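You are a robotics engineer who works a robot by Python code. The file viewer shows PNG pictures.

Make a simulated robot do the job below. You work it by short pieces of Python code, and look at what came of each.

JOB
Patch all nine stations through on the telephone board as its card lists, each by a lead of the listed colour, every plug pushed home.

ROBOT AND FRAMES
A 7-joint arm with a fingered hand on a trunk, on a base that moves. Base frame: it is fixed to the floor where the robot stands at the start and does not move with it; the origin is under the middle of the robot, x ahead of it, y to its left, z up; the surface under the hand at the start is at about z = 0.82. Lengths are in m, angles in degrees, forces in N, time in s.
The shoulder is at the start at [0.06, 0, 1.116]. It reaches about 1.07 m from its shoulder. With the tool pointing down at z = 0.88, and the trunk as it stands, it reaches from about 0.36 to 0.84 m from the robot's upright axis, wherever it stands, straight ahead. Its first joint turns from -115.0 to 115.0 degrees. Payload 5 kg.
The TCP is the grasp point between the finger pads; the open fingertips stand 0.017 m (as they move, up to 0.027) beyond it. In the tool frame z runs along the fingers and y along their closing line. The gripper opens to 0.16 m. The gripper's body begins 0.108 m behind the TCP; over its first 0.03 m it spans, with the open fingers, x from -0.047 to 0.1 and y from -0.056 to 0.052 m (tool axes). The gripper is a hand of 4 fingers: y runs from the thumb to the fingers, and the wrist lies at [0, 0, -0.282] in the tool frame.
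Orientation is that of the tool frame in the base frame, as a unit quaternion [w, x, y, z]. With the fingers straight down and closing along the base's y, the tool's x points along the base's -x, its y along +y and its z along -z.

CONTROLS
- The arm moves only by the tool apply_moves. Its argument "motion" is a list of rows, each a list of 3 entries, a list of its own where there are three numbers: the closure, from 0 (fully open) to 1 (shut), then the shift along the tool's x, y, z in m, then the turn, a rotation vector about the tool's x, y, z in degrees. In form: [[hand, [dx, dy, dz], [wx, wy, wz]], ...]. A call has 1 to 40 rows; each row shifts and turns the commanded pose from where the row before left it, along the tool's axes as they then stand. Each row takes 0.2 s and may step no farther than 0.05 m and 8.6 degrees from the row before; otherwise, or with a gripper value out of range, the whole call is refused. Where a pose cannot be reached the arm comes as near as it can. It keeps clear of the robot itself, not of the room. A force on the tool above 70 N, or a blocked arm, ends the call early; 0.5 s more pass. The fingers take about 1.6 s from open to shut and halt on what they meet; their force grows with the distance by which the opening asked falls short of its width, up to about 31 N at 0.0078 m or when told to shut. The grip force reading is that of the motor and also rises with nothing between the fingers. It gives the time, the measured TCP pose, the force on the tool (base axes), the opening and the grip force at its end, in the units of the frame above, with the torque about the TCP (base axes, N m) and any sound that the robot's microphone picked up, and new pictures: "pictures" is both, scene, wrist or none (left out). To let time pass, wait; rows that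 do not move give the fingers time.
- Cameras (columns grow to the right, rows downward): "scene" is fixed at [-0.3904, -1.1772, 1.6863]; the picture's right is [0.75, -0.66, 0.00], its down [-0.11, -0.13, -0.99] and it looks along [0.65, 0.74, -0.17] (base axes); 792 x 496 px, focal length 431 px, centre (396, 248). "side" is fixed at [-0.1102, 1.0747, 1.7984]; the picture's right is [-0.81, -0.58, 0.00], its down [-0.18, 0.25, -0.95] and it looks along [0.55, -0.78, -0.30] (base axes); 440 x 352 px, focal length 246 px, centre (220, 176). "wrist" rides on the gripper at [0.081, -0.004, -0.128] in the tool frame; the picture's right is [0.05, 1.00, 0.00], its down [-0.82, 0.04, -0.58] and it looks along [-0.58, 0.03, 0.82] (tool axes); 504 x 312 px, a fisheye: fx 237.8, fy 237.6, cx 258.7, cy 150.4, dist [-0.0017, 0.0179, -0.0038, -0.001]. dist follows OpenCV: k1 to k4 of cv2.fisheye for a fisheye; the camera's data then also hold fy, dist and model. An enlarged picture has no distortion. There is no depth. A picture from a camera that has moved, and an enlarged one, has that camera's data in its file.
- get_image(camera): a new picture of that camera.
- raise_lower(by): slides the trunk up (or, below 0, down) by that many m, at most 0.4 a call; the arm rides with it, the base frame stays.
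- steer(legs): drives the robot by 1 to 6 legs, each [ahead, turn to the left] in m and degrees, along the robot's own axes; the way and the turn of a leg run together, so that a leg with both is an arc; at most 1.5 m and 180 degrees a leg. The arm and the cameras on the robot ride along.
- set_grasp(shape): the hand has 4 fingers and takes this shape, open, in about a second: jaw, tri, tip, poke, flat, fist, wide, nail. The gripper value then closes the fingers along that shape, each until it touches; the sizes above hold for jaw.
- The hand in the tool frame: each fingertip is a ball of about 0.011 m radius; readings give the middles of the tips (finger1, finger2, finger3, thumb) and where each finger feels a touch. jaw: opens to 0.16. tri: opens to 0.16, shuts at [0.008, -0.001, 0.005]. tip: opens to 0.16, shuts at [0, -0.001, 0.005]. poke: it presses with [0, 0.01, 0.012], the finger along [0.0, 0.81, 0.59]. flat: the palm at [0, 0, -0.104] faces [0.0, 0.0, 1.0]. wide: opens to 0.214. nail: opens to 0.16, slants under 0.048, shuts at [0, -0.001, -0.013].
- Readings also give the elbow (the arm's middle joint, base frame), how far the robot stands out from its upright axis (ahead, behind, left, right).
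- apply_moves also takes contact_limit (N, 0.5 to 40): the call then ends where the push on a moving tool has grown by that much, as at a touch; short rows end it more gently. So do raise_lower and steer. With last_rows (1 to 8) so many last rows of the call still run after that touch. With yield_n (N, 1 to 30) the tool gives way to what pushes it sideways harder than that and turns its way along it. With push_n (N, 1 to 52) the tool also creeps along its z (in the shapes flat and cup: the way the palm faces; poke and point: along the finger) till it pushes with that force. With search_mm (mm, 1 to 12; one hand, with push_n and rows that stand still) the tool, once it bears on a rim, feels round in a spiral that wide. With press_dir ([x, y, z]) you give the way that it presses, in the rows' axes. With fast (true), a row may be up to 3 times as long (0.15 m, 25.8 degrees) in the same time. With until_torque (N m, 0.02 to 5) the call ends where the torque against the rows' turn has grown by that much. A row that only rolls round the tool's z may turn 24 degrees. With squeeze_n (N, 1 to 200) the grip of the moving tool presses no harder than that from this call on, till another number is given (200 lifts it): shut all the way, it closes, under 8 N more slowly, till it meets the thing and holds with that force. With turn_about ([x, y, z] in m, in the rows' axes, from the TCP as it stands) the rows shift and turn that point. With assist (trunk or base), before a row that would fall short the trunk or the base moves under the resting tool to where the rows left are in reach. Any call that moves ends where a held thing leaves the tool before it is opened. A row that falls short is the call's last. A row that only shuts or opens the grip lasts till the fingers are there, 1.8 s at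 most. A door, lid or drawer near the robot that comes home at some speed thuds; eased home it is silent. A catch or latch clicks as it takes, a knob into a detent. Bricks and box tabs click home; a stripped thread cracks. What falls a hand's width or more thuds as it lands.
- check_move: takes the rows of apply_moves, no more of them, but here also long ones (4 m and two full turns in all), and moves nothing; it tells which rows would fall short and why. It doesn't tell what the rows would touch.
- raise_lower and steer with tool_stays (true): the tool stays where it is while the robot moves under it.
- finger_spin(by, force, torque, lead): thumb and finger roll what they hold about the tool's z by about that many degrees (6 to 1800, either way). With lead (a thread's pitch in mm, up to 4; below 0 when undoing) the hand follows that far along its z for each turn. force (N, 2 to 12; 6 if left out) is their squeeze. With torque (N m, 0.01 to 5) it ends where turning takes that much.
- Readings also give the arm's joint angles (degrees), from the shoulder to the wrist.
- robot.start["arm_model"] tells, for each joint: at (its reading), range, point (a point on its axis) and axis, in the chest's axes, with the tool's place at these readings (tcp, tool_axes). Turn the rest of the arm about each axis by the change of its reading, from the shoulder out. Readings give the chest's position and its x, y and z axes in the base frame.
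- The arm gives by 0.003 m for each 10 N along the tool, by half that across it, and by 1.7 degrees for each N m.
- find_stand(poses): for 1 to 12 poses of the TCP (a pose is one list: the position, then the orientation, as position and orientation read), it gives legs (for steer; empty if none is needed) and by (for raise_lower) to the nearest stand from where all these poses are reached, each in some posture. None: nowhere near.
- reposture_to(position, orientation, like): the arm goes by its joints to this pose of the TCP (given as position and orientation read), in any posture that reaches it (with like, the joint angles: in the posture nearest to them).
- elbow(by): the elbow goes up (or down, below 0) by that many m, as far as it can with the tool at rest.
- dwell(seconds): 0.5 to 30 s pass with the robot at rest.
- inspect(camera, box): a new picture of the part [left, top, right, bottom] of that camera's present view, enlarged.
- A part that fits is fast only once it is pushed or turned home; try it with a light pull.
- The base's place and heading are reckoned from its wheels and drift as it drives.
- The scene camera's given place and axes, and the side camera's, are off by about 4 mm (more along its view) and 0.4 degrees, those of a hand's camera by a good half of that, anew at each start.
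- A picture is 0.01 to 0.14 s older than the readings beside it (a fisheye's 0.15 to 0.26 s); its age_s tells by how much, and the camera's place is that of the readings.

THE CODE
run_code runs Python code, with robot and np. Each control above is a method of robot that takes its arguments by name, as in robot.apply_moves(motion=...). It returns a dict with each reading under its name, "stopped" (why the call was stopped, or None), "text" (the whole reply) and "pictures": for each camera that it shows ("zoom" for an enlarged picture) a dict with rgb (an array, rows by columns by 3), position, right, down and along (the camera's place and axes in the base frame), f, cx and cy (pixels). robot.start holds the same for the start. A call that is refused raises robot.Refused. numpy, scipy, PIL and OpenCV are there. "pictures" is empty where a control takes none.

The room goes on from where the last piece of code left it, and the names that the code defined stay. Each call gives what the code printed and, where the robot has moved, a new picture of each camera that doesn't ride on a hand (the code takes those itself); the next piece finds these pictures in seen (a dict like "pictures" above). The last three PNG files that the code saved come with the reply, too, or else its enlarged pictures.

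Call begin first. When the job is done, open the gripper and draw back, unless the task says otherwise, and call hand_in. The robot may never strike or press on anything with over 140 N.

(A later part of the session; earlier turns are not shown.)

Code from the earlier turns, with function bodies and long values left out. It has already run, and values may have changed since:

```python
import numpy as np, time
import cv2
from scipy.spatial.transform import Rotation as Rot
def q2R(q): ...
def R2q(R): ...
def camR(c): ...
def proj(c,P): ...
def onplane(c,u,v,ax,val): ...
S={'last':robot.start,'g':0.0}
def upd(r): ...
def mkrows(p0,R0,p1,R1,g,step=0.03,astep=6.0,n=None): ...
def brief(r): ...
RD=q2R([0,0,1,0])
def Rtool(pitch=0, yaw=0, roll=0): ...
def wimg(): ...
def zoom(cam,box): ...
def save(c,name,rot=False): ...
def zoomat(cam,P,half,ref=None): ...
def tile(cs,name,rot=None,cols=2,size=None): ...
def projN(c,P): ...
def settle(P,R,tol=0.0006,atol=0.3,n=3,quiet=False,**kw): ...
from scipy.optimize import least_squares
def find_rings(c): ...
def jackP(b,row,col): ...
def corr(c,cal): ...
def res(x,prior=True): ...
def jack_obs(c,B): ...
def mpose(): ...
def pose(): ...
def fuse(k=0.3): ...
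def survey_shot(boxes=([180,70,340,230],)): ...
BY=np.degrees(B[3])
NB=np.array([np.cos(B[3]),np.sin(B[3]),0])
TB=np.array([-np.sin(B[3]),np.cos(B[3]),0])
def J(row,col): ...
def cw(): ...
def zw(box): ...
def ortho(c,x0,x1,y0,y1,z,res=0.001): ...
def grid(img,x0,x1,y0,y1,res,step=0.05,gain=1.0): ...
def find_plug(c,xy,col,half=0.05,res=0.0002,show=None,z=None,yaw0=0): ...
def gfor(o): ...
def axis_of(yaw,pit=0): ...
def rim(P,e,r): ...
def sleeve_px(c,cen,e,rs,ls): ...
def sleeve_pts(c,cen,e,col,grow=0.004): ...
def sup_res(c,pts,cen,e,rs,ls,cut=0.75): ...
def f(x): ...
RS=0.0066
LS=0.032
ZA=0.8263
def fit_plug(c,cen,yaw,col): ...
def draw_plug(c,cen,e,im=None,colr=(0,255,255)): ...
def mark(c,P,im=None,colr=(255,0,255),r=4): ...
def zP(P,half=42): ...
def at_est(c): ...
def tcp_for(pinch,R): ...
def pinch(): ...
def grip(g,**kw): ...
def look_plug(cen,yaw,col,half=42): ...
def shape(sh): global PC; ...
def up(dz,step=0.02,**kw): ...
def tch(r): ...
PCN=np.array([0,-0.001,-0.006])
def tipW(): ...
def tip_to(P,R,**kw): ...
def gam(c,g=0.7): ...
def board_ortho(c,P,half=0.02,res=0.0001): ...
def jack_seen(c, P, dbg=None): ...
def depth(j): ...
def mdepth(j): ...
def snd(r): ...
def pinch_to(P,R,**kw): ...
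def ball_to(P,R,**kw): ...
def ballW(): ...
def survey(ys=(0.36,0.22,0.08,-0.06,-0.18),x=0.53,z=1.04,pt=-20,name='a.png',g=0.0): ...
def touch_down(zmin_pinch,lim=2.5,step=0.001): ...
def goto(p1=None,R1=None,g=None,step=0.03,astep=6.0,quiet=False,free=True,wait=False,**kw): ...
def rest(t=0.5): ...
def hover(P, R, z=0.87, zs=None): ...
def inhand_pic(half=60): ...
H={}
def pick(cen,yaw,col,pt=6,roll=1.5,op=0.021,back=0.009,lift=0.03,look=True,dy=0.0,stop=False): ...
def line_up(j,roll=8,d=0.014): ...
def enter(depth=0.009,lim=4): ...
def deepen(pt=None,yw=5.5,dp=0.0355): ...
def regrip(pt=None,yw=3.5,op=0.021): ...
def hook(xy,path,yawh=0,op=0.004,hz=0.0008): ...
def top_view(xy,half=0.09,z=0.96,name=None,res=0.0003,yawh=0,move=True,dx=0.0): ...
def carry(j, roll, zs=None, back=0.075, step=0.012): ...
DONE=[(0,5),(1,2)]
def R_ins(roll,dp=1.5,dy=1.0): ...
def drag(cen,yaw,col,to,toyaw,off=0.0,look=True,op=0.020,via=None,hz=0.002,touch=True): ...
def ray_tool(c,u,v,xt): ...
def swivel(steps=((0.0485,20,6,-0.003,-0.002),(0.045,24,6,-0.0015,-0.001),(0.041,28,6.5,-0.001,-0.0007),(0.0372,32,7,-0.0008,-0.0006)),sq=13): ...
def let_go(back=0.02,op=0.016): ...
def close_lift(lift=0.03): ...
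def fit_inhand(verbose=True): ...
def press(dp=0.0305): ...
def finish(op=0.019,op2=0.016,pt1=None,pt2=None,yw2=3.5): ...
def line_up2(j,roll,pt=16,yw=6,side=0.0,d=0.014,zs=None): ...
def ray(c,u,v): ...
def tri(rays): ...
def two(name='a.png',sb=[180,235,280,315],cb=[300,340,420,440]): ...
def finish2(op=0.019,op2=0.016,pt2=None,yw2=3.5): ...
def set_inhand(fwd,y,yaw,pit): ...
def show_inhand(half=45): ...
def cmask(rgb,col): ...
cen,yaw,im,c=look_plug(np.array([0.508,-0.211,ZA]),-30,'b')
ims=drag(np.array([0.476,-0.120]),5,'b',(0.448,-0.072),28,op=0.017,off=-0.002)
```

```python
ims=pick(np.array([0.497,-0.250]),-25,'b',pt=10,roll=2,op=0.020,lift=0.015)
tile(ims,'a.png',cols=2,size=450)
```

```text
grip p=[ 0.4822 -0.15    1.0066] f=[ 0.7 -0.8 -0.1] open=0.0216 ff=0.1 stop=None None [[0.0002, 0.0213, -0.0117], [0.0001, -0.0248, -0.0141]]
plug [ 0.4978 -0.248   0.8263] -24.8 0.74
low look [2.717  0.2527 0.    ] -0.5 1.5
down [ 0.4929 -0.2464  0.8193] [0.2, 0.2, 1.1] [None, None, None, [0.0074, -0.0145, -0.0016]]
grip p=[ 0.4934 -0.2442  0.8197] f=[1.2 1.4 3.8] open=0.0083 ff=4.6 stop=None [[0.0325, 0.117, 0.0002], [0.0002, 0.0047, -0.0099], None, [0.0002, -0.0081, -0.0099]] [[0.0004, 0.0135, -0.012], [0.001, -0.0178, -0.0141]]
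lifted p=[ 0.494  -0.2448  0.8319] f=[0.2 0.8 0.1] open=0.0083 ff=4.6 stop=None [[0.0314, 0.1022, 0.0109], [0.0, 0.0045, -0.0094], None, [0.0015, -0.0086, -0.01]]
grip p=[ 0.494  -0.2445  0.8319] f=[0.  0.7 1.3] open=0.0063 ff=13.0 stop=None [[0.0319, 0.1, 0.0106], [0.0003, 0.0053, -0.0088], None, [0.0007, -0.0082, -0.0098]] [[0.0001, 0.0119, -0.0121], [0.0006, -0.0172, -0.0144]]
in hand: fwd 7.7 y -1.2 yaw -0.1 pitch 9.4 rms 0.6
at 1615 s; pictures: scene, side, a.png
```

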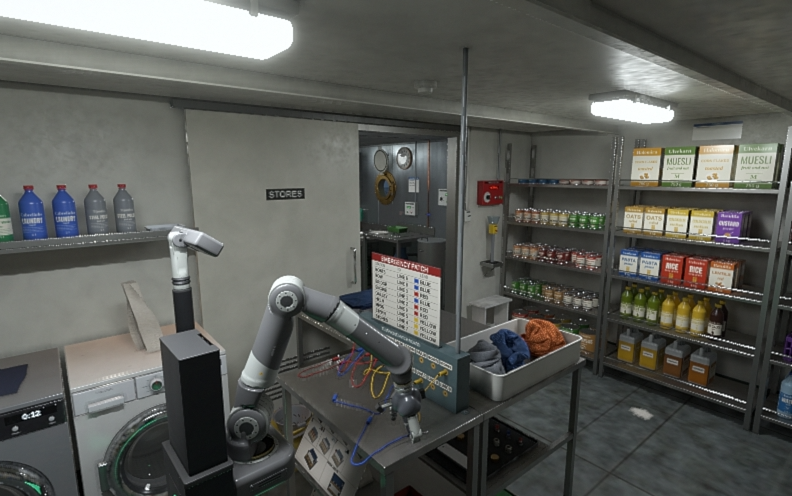

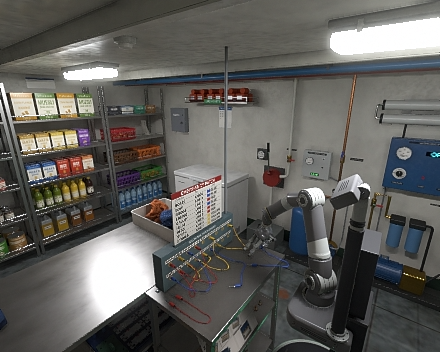

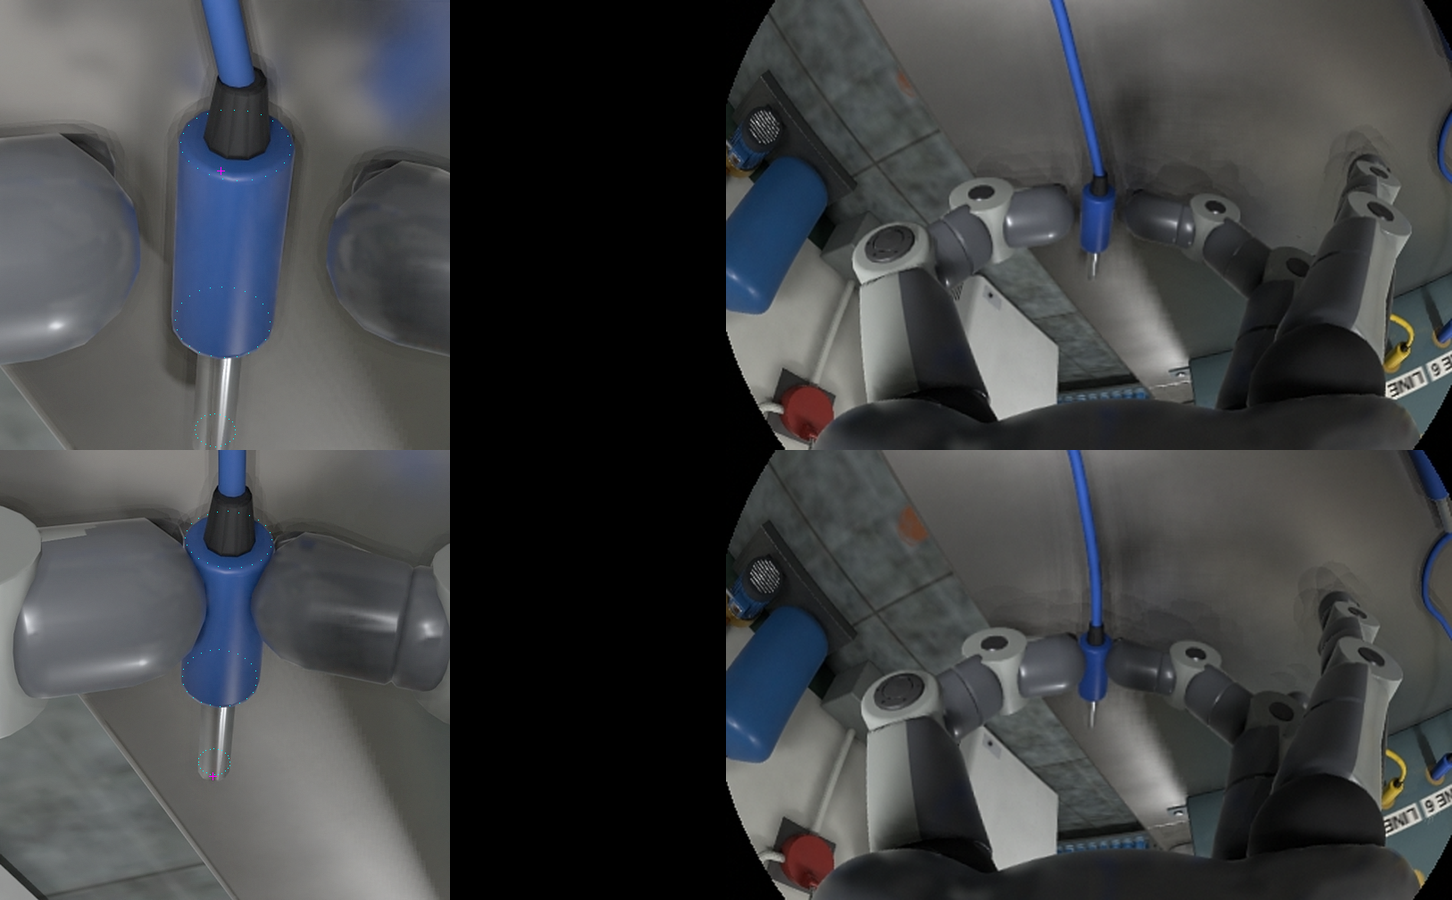

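```python
H['prior']=[H['fwd'],H['cen'][1],H['yaw'],H['pit']]
r=pinch_to(pinch()+[-0.004,0.0,0.025],pose()[1],step=0.006,contact_limit=5,quiet=True)
r=pinch_to([0.49,-0.235,0.90],pose()[1],step=0.008,contact_limit=5,quiet=True)
r=pinch_to([0.51,-0.11,0.90],Rtool(H['pit']+4,BY+2,7),step=0.008,contact_limit=5)
ims=line_up2((0,8),roll=7,pt=H['pit']+4,yw=2,side=0.012)
tile(ims,'a.png',cols=3,size=400)
z,z2=two('b.png',sb=[200,225,300,305],cb=[330,370,450,470])
```

```text
p=[ 0.5116 -0.1091  0.8914] f=[ 0.5 -0.2  0.3] open=0.0059 ff=4.7 stop=None
in hand: fwd 7.3 y -1.4 yaw -0.6 pitch 10.2 rms 1.3
jack seen [-0.002  -0.054  -0.6076] 11.16 89 p=[ 0.6504 -0.1154  0.8707] f=[ 0.4  0.2 -0.7] open=0.0059 ff=5.1 stop=None [24.6, 23.0, 10.9, 97.3, -7.4, 57.2, -123.7]
at 1633 s; pictures: scene, side, a.png, b.png
```

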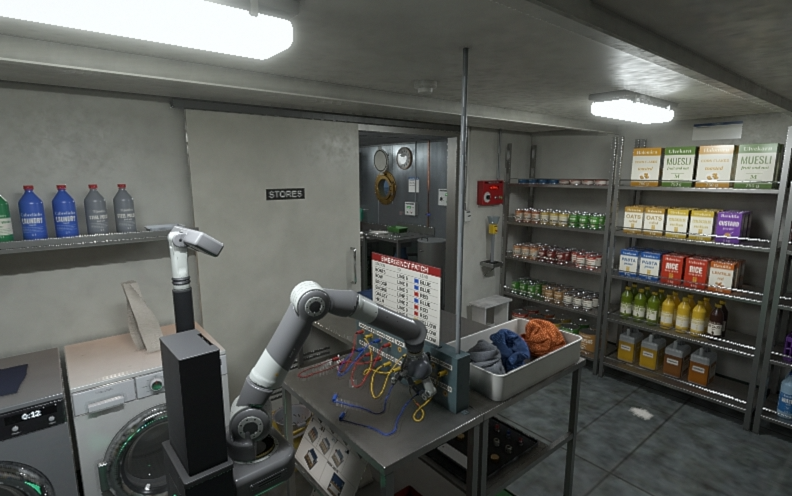

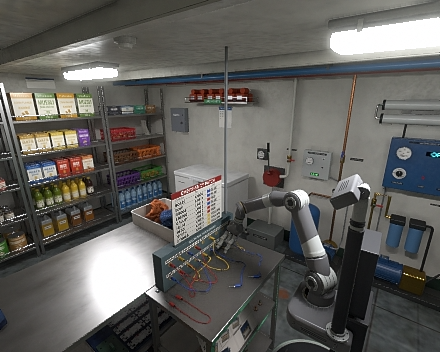

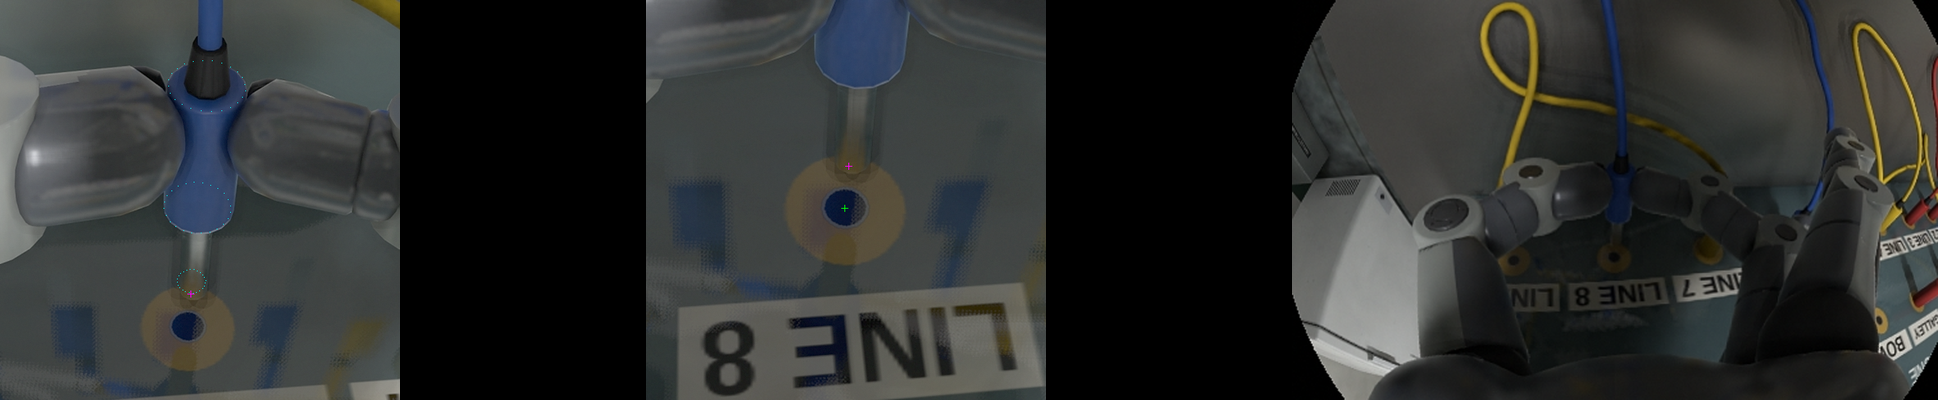

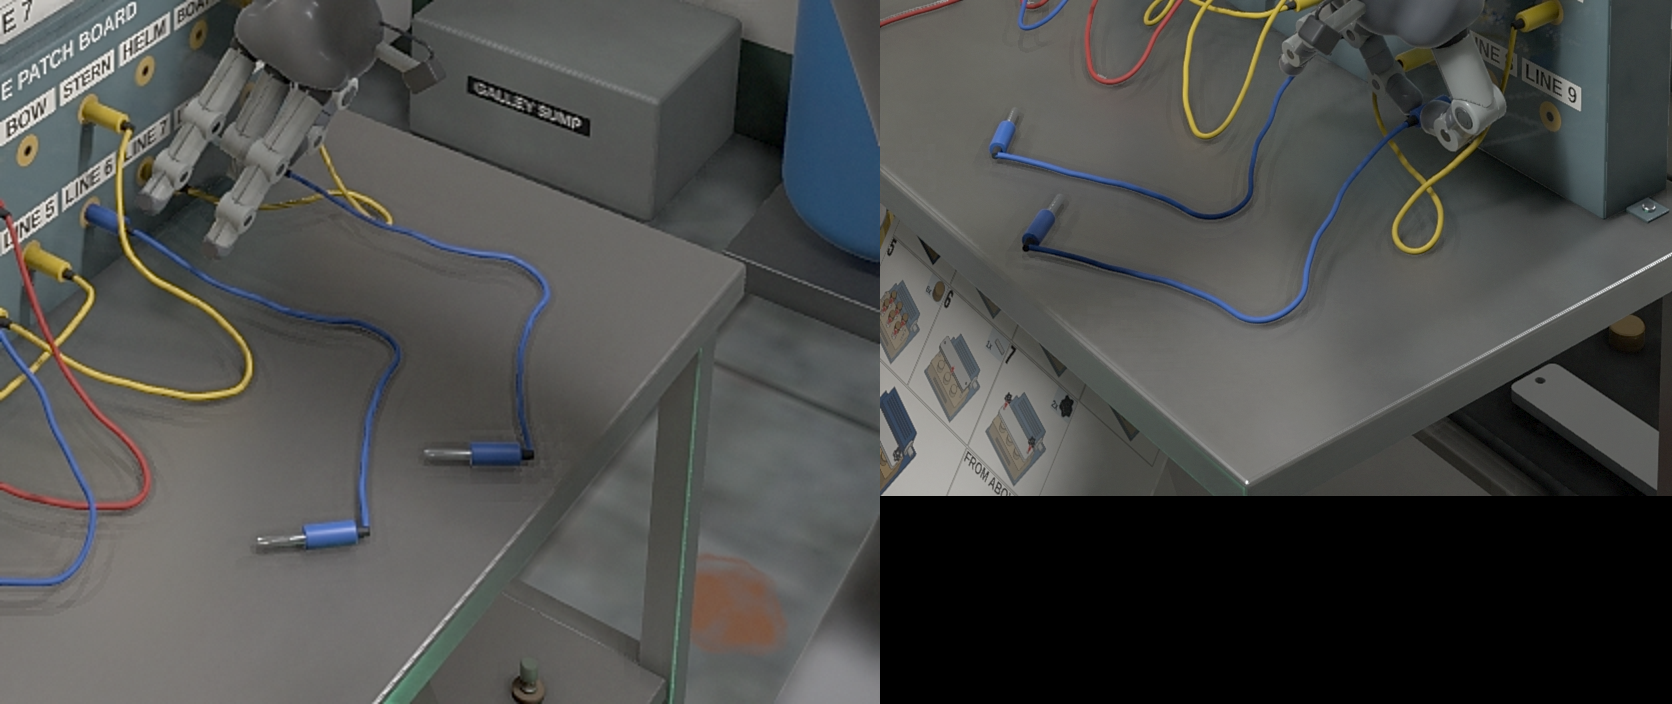

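```python
print(S['last']['fingertips'])
r=grip(1.0,squeeze_n=19); r=rest(); print(r['finger_force'],r['fingertips'])
im0=fit_inhand()
tile([im0,cw()],'a.png',cols=2,size=400)
```

```text
[[0.0301, 0.1145, -0.0064], [0.0006, 0.0128, -0.0115], [-0.0305, 0.1129, -0.0047], [-0.0002, -0.0166, -0.014]]
grip p=[ 0.6504 -0.1154  0.8706] f=[-0.2  0.1  0.7] open=0.0059 ff=5.1 stop=None [None, [0.0011, 0.0055, -0.0076], None, [0.0006, -0.0079, -0.0089]] [[0.0006, 0.0128, -0.0115], [-0.0002, -0.0166, -0.014]]
5.5 [[0.0301, 0.1145, -0.0064], [0.0006, 0.0128, -0.0115], [-0.0305, 0.1129, -0.0047], [-0.0002, -0.0166, -0.014]]
in hand: fwd 7.3 y -1.4 yaw -0.6 pitch 10.2 rms 1.3
at 1634 s; pictures: scene, side, a.png
```

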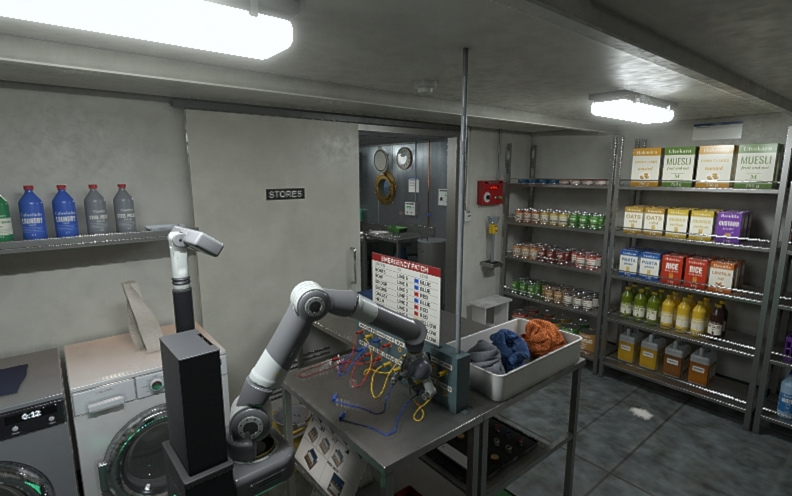

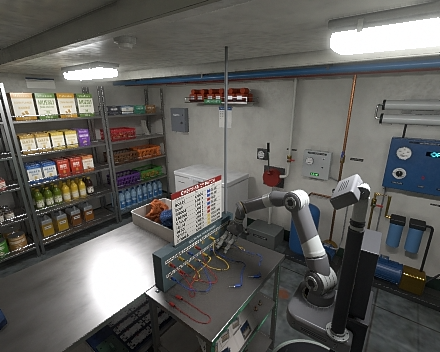

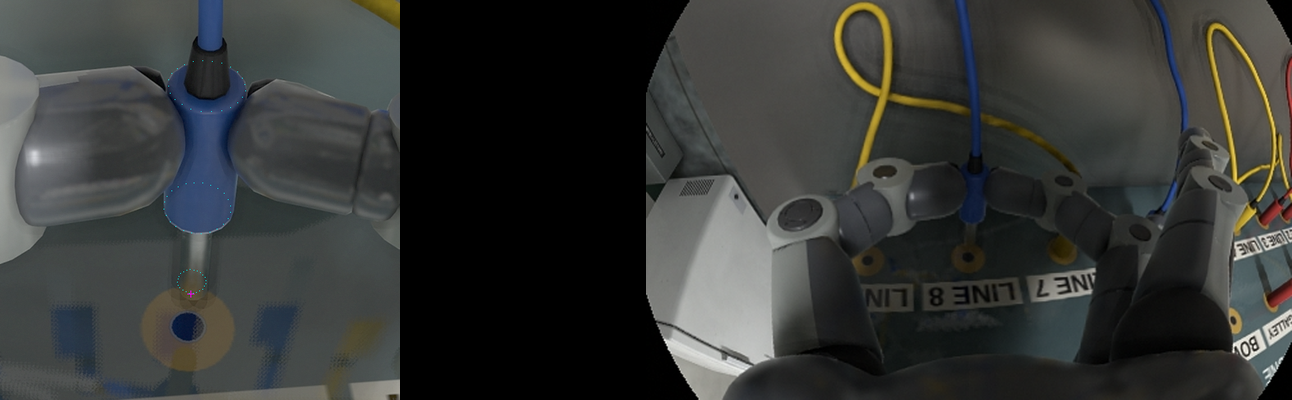

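```python
st,im=enter(0.009); print(tch(S['last']))
ims=[im]
if not st:
    grip(0.965); r=grip(1.0,squeeze_n=18); r=rest(); print(r['finger_force'],r['fingertips'],r['force'])
    ims+=[fit_inhand(),cw()]
tile(ims,'a.png',cols=3,size=400)
```

```text
enter: stop False f [-0.4, -0.8, -0.3] m [0.02, 0.01, -0.02] depth 8.7
[None, [0.0009, 0.0056, -0.0078], None, [0.0012, -0.0077, -0.0098]]
grip p=[ 0.6734 -0.1175  0.872 ] f=[ 0.4 -0.1  0.5] open=0.0062 ff=0.0 stop=None [None, [0.0008, 0.0059, -0.0067], None, [0.001, -0.0068, -0.0079]] [[0.0006, 0.0146, -0.0112], [-0.0006, -0.0164, -0.0128]]
grip p=[ 0.6734 -0.1177  0.8721] f=[0.2 0.1 0.4] open=0.0057 ff=8.3 stop=None [None, [-0.0013, 0.0062, -0.0031], None, [-0.0046, -0.0067, -0.0027]] [[0.0004, 0.0133, -0.0116], [-0.0003, -0.016, -0.0125]]
12.6 [[0.0305, 0.1087, -0.0032], [0.0003, 0.0131, -0.01], [-0.03, 0.1105, -0.0042], [-0.0003, -0.016, -0.0125]] [-1.4, -0.8, 1.0]
in hand: fwd 5.8 y -0.8 yaw -0.8 pitch 10.3 rms 1.0
at 1640 s; pictures: scene, side, a.png
```

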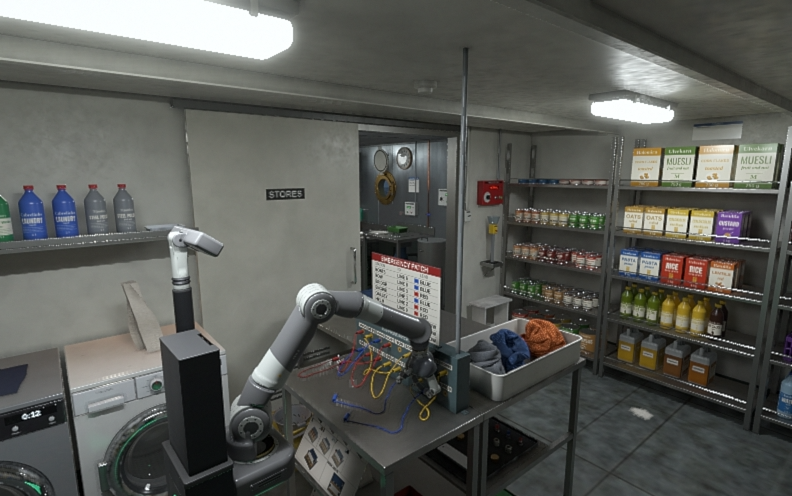

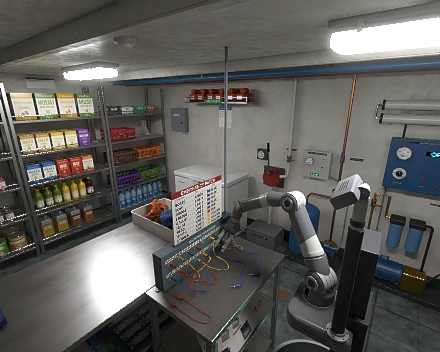

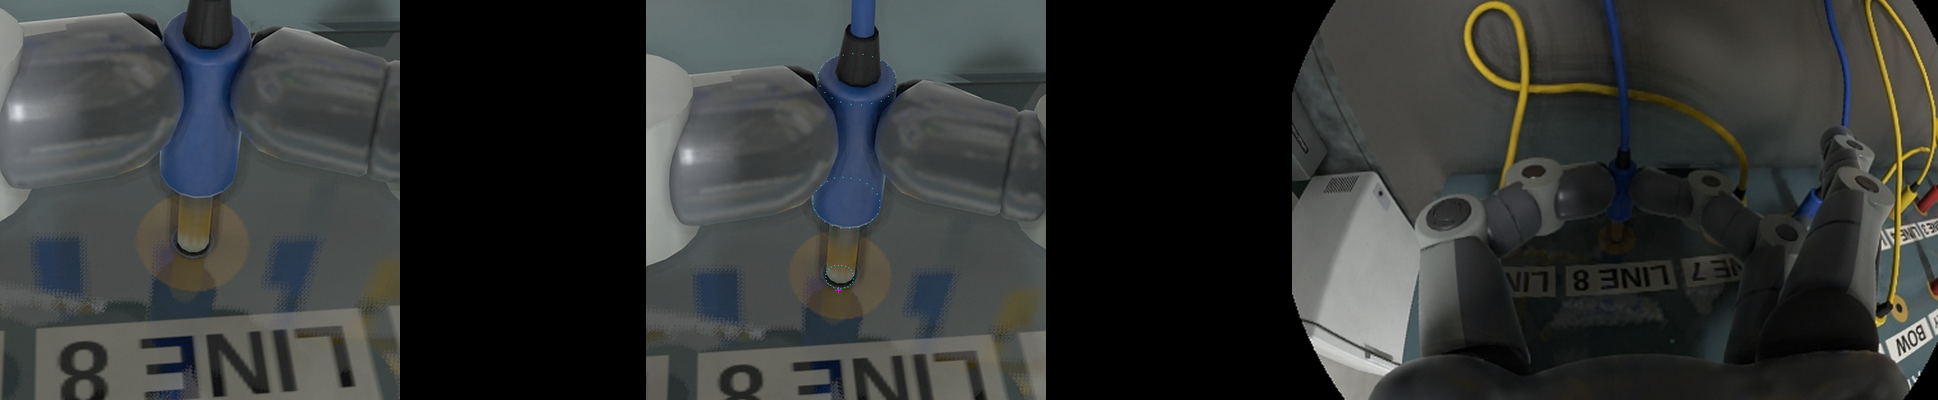

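```python
r=rest(); print(r['finger_force'],r['opening'],tch(r))
st,a=deepen(pt=18,dp=0.0338)
tile([a,cw()],'a.png',cols=2,size=400)
```

```text
16.9 0.0045 [None, [-0.0019, 0.0066, -0.0032], None, [-0.0057, -0.008, -0.0014]]
deepen: stop True f [0.4, -3.2, 1.2] m [0.0, 0.03, -0.13] dp 42.8 [None, [0.0002, 0.0051, -0.0033], None, [-0.0062, -0.0084, -0.0026]]
at 1643 s; pictures: scene, side, a.png
```

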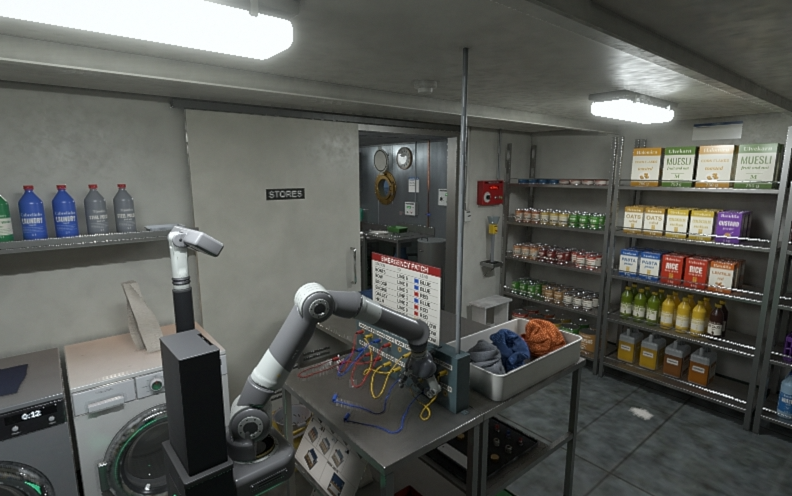

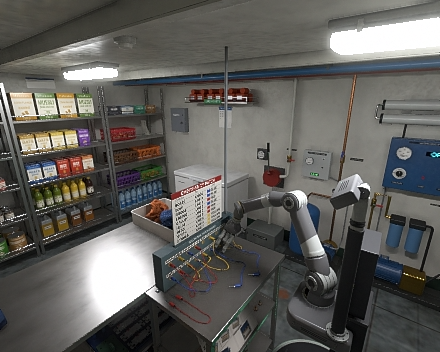

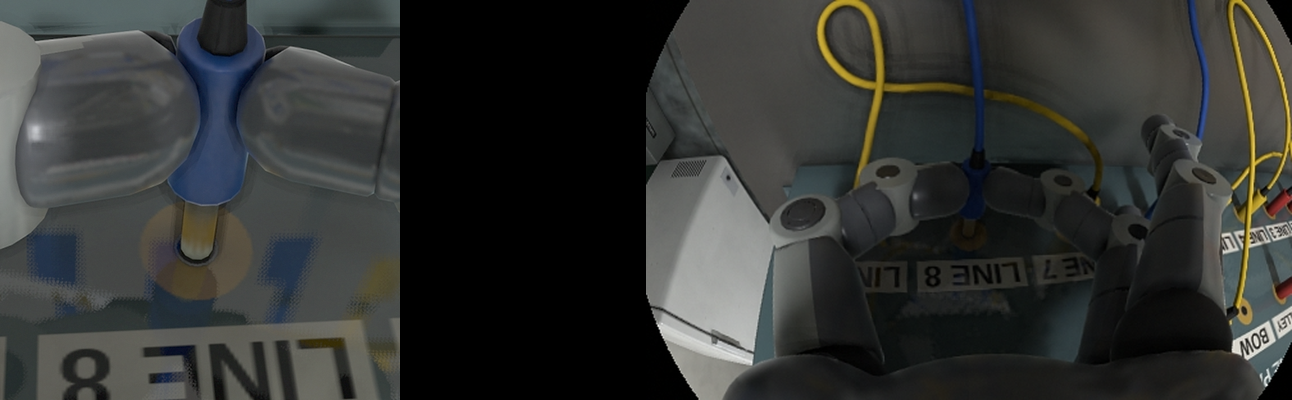

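```python
T=H['T']; p,R=pose(); print((pinch()-T)@NB,(pinch()-T)@TB,(pinch()-T)[2], Rot.from_matrix(R@RD.T).as_euler('yxz',degrees=True))
ims=[]
for dp,pt,dz in ((0.0425,16,0.0025),(0.040,17,0.0025),(0.037,18,0.0025),(0.0342,18,0.0025)):
    r=pinch_to(T-NB*dp+[0,0,dz]-TB*0.0008,Rtool(pt,BY+4,H['roll']),step=0.001,astep=1.0,contact_limit=8,free=False,quiet=True); st=r['stopped']
    r=rest(); p,Rm=mpose(); H['dp']=(T-(p+Rm@PCN))@NB
    print(pt,'stop',st,'f',r['force'],'m',r['moment'],'dp %.1f'%(H['dp']*1000),r['opening'],r['finger_force'],tch(r))
    ims.append(gam(zP(T-NB*0.02,50)))
    if st: break
tile(ims,'a.png',cols=4,size=400)
```

```text
-0.04242852872897556 -0.00011495393086404777 -0.0009600337804487324 [-15.8771   7.3383   1.3726]
16 stop None f [-0.8, -0.7, -1.8] m [0.0, 0.04, -0.13] dp 43.9 0.0023 17.8 [None, [0.0019, 0.0049, -0.0053], None, [-0.0032, -0.0085, -0.0043]]
17 stop None f [-2.6, -2.4, -1.3] m [-0.02, 0.1, -0.13] dp 41.2 0.0023 18.6 [None, [0.0024, 0.0049, -0.0066], None, [-0.0044, -0.0081, -0.0035]]
18 stop None f [-5.3, -0.3, -0.9] m [0.0, 0.02, -0.08] dp 39.6 0.0026 18.3 [None, [0.0009, 0.0044, -0.0061], None, [-0.0037, -0.0077, -0.0044]]
18 stop None f [-4.3, -1.4, -0.5] m [-0.01, 0.05, -0.09] dp 35.7 0.0026 18.2 [None, [0.0002, 0.0056, -0.006], None, [-0.0028, -0.0085, -0.0041]]
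at 1650 s; pictures: scene, side, a.png
```

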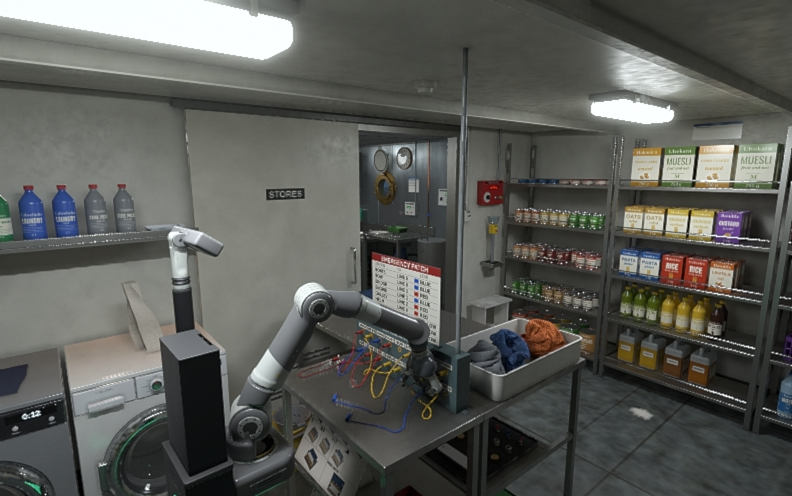

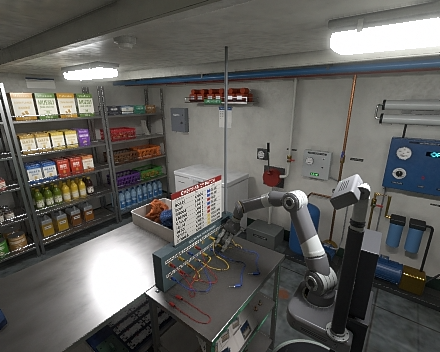

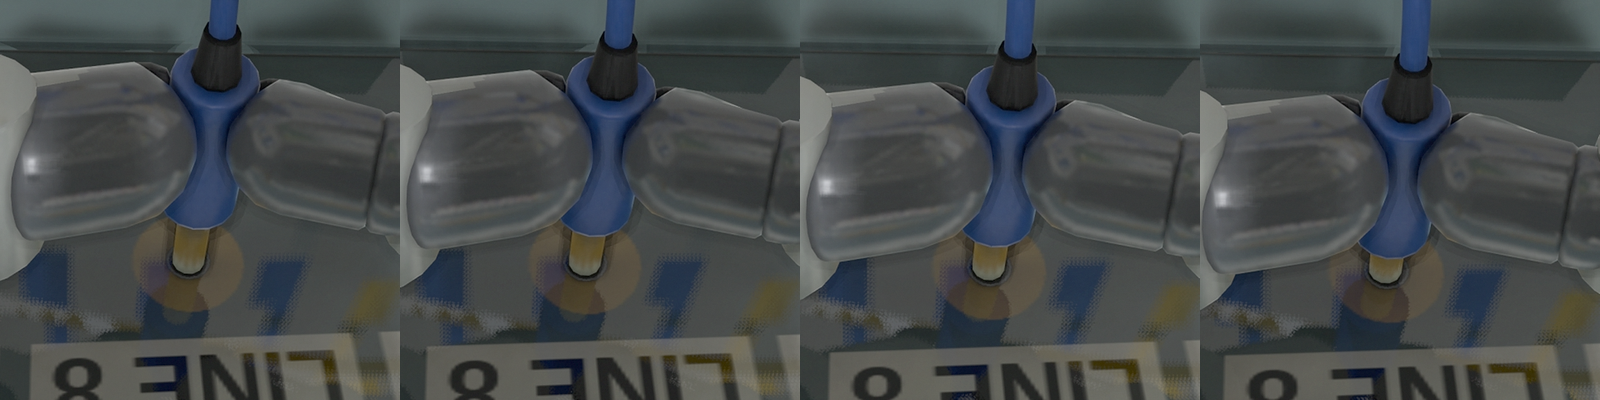

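```python
def gap_fit(j=None,T=None,col=None,g0=0.012,half=50):
    T=H['T'] if T is None else T; col=col or H['col']
    b=at_est(zP(T-NB*0.022,half))
    m=cmask(b['rgb'],col).astype(np.uint8); m=cv2.morphologyEx(m,cv2.MORPH_OPEN,np.ones((5,5),np.uint8))
    x=np.array([g0,0,0.])
    mod=lambda x:T-NB*(x[0]+LS/2)+TB*x[1]+np.array([0,0,x[2]])
    for grow in (0.004,0.0015):
        reg=np.zeros_like(m); cv2.fillConvexPoly(reg,cv2.convexHull(sleeve_px(b,mod(x)+NB*grow*0.5,NB,RS+grow*0.5,LS+grow).astype(np.int32)),1)
        vs,us=np.nonzero(m&reg); pts=np.stack([us,vs],1).astype(float)
        s=least_squares(lambda x:np.r_[sup_res(b,pts,mod(x),NB,RS,LS,cut=0.6),x[2]*20000],x,x_scale=.001,loss='soft_l1'); x=s.x
    print('gap %.1f y %.1f z %.1f rms %.1f'%(*(x*1000),s.fun.std()))
    im=draw_plug(gam(b),mod(x),NB); mark(b,T,im,(0,255,0)); return x,im
x,im=gap_fit(g0=0.015); tile([im],'a.png',cols=1,size=700)
```

```text
gap 11.6 y -0.4 z 0.0 rms 3.0
at 1650 s; pictures: a.png
```

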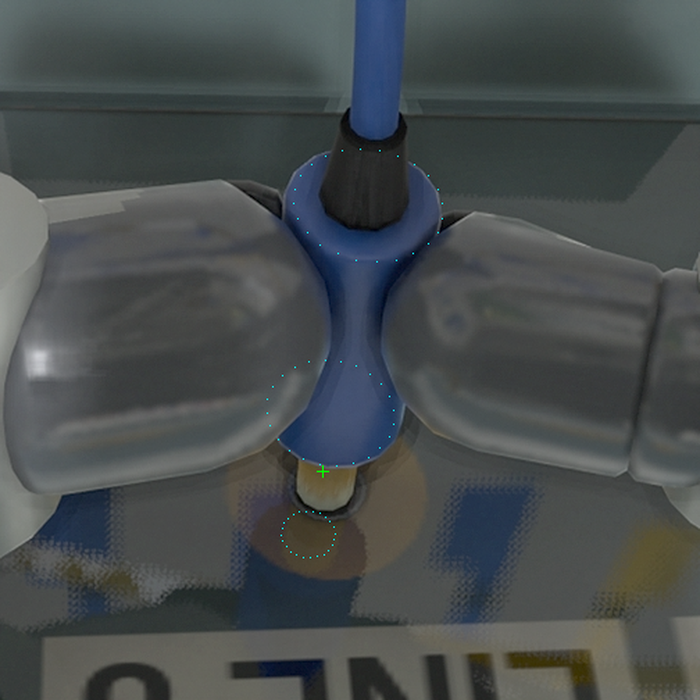

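```python
H['fwd']=0.0042
ims=finish2(op=0.018,op2=0.015,pt2=20,yw2=4.5)
tile(ims,'a.png',cols=3,size=400); print(DONE)
```

```text
grip p=[ 0.6827 -0.1179  0.8757] f=[-0.2  0.  -0.2] open=0.0190 ff=0.1 stop=None None [[0.0001, 0.0197, -0.0123], [-0.0007, -0.0216, -0.0144]]
  jack again [0.0256 0.7014 1.7028]
grip p=[ 0.6637 -0.1146  0.8664] f=[-0.1  0.5  0. ] open=0.0000 ff=15.3 stop=None [None, [-0.0021, 0.0013, -0.0122], None, [-0.0011, -0.004, -0.0117]] [[-0.0003, 0.0089, -0.0119], [-0.0005, -0.0135, -0.0139]]
   SOUND ['heard: snap']
press: stop False f [-24.2, 1.8, -1.0] m [-0.03, -0.29, -0.11] ball dp 39.7 0.001 [None, [-0.0008, 0.002, -0.0124], None, [-0.003, -0.0049, -0.012]] [(1662.0, ['heard: snap'])]
grip p=[ 0.6792 -0.1157  0.8689] f=[ 0.1 -0.3  0.2] open=0.0169 ff=0.1 stop=None None [[0.0002, 0.0193, -0.0112], [0.0, -0.0207, -0.0136]]
clear p=[ 0.6488 -0.119   0.8965] f=[-0.4  0.7  0. ] open=0.0169 ff=0.1 stop=None
[(0, 5), (1, 2), (0, 4), (1, 6), (0, 7), (1, 9), (0, 2), (1, 4), (0, 3), (1, 1), (0, 1), (1, 3), (0, 6), (0, 8)]
at 1668 s; pictures: scene, side, a.png
```

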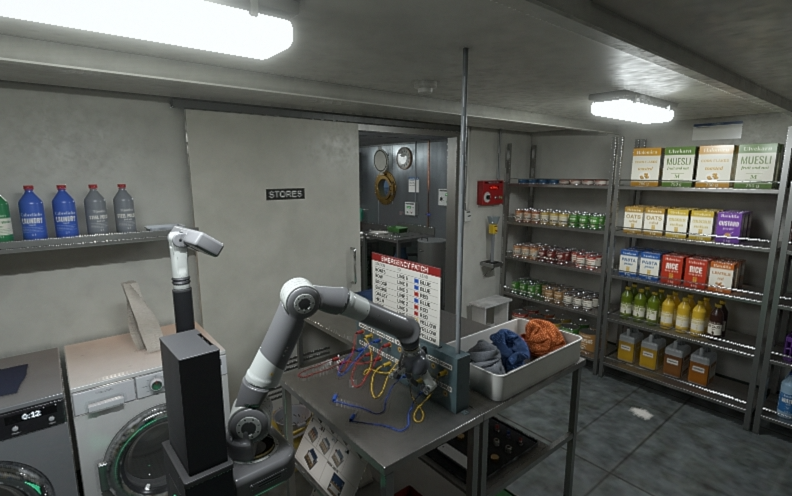

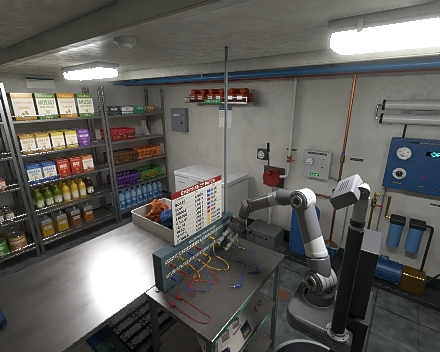

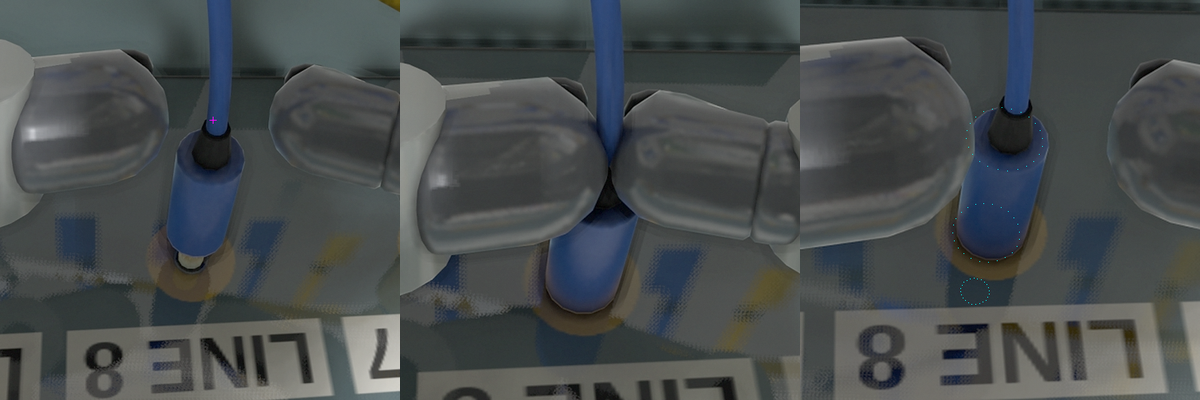

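```python
r=goto(pose()[0]+[-0.08,0.0,0.025],step=0.008,contact_limit=4)
r=goto(pose()[0]+[-0.04,0.0,0.06],step=0.012,contact_limit=4)
grip(gfor(0.12))
im2,c=top_view((0.46,0.03),half=0.15,z=1.02,name='a.png',res=0.0004)
```

```text
p=[ 0.5665 -0.1175  0.9219] f=[ 0.6 -0.3 -0.1] open=0.0169 ff=0.1 stop=None
p=[ 0.5295 -0.1184  0.9836] f=[ 1.1  0.3 -0.1] open=0.0169 ff=0.0 stop=None
grip p=[ 0.5294 -0.1185  0.9834] f=[-0.1  0.9 -0.4] open=0.1178 ff=0.1 stop=None None [[-0.0005, 0.0711, 0.0064], [0.0005, -0.0715, 0.0039]]
at 1679 s; pictures: scene, side, a.png
```

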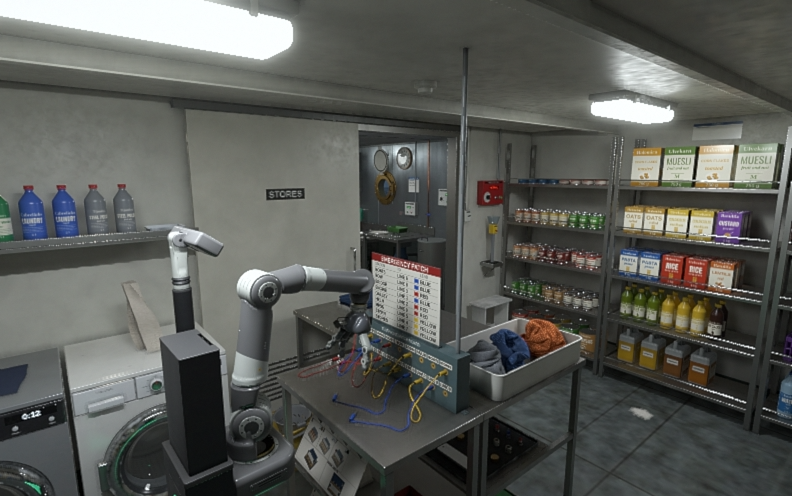

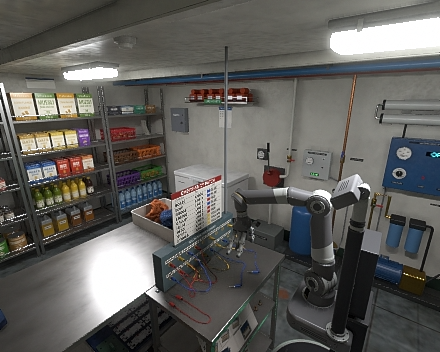

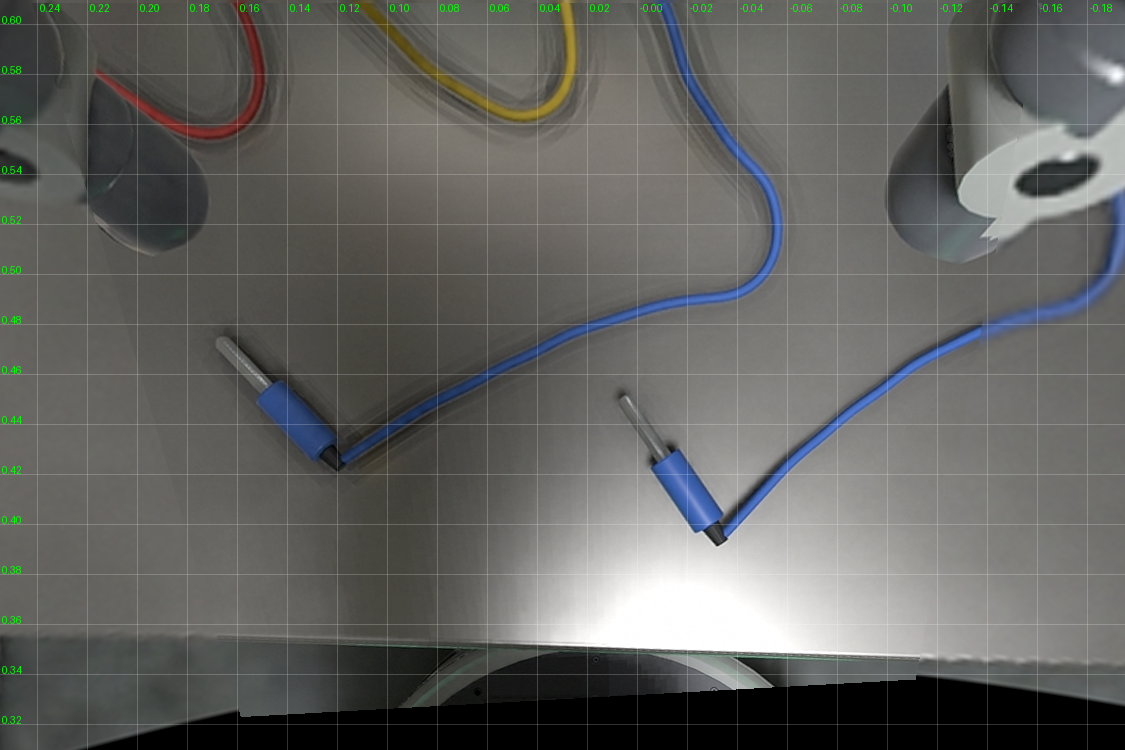

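```python
ims=pick(np.array([0.413,-0.020]),33,'b',pt=7,roll=1.5,op=0.019,back=0.007,lift=0.03)
tile(ims,'a.png',cols=2,size=450)
```

```text
grip p=[0.4588 0.0313 1.0155] f=[-0.4  0.   0.2] open=0.0195 ff=0.1 stop=None None [[0.0003, 0.0191, -0.0119], [-0.0005, -0.0232, -0.0143]]
plug [ 0.4132 -0.0197  0.8263] 33.7 0.91
low look [-0.8153 -2.066   0.    ] 0.6 0.9
down [ 0.4071 -0.0207  0.8191] [0.4, -0.2, 2.4] [None, None, None, [0.0078, -0.0125, -0.0016]]
grip p=[ 0.4069 -0.0207  0.8188] f=[0.9 0.1 0.9] open=0.0090 ff=5.2 stop=None [None, [0.0016, 0.0044, -0.0103], None, [0.0009, -0.0077, -0.0078]] [[-0.0004, 0.0138, -0.0117], [-0.0001, -0.0184, -0.0139]]
lifted p=[ 0.4073 -0.0225  0.8485] f=[0.7 0.7 0. ] open=0.0088 ff=5.1 stop=None [None, [0.0007, 0.0051, -0.0106], None, [-0.0003, -0.0081, -0.0097]]
grip p=[ 0.4072 -0.0225  0.8485] f=[ 0.4 -0.2 -0.5] open=0.0069 ff=18.1 stop=None [None, [0.0002, 0.005, -0.0101], None, [0.0002, -0.0088, -0.0097]] [[0.0, 0.0118, -0.0125], [0.0007, -0.0173, -0.0136]]
in hand: fwd 5.6 y -2.2 yaw -1.4 pitch 0.9 rms 2.5
at 1696 s; pictures: scene, side, a.png
```

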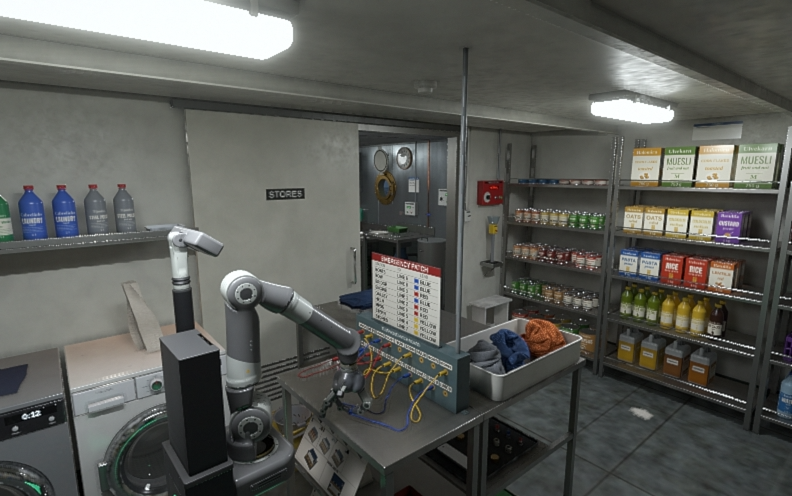

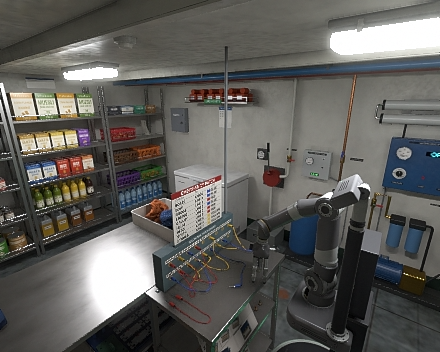

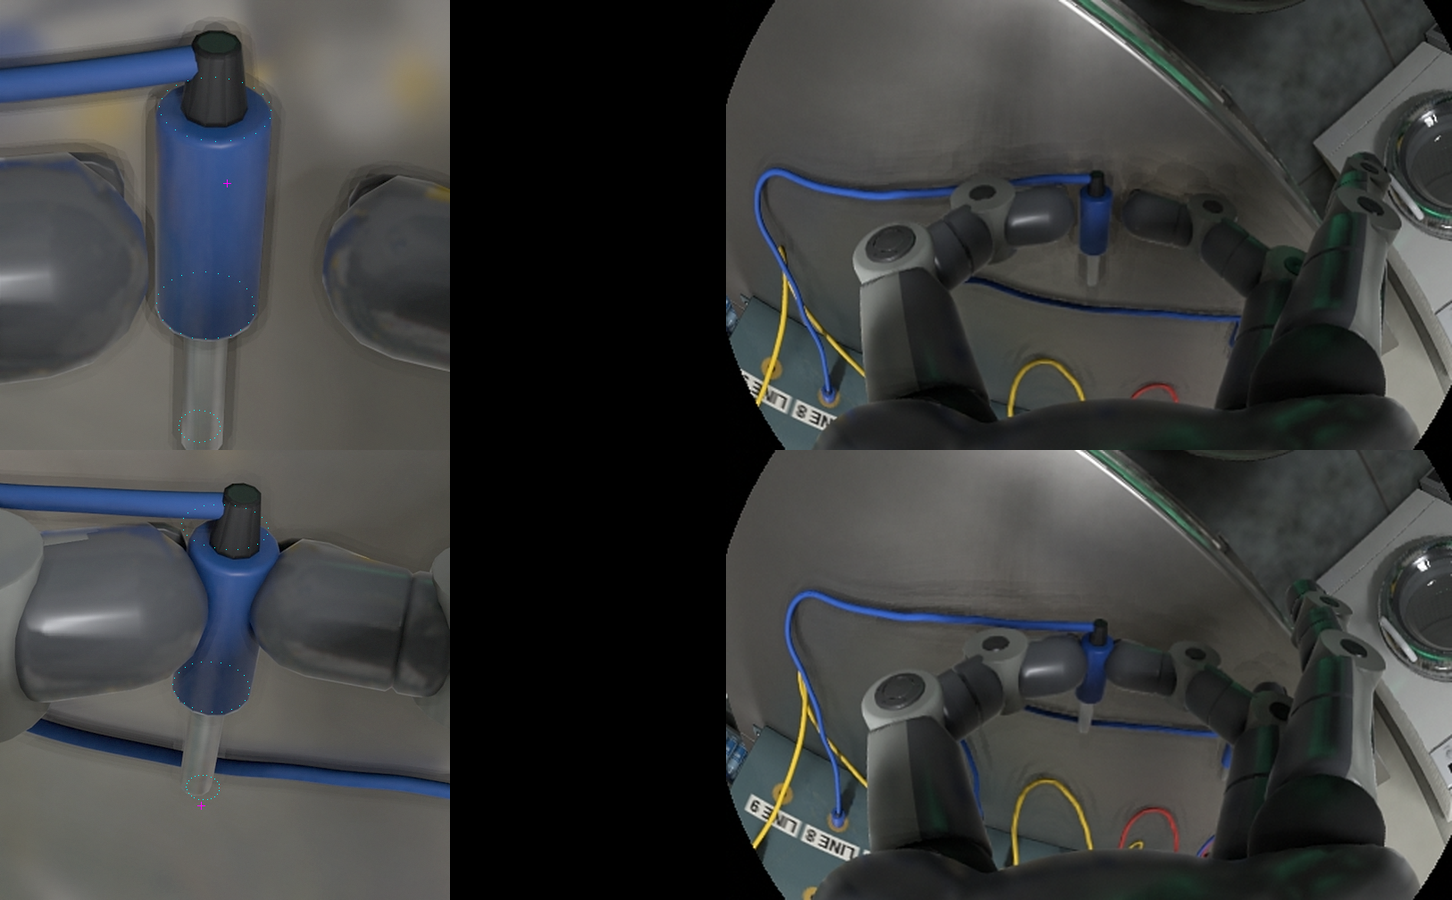

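```python
r=pinch_to([0.43,-0.02,0.92],pose()[1],step=0.01,contact_limit=6,quiet=True)
r=pinch_to([0.58,0.075,0.977],Rtool(9,BY+2,5.5),step=0.012,astep=4,contact_limit=6); rest()
im=fit_inhand(); H['prior']=[H['fwd'],H['cen'][1],H['yaw'],H['pit']]; im=fit_inhand()
tile([im,cw()],'a.png',cols=2,size=450)
```

```text
p=[0.5806 0.079  0.9709] f=[ 0.2  0.6 -0.3] open=0.0055 ff=17.9 stop=None
in hand: fwd 7.6 y -1.3 yaw -4.0 pitch 7.6 rms 0.8
in hand: fwd 7.6 y -1.2 yaw -4.0 pitch 7.5 rms 0.6
at 1708 s; pictures: scene, side, a.png
```

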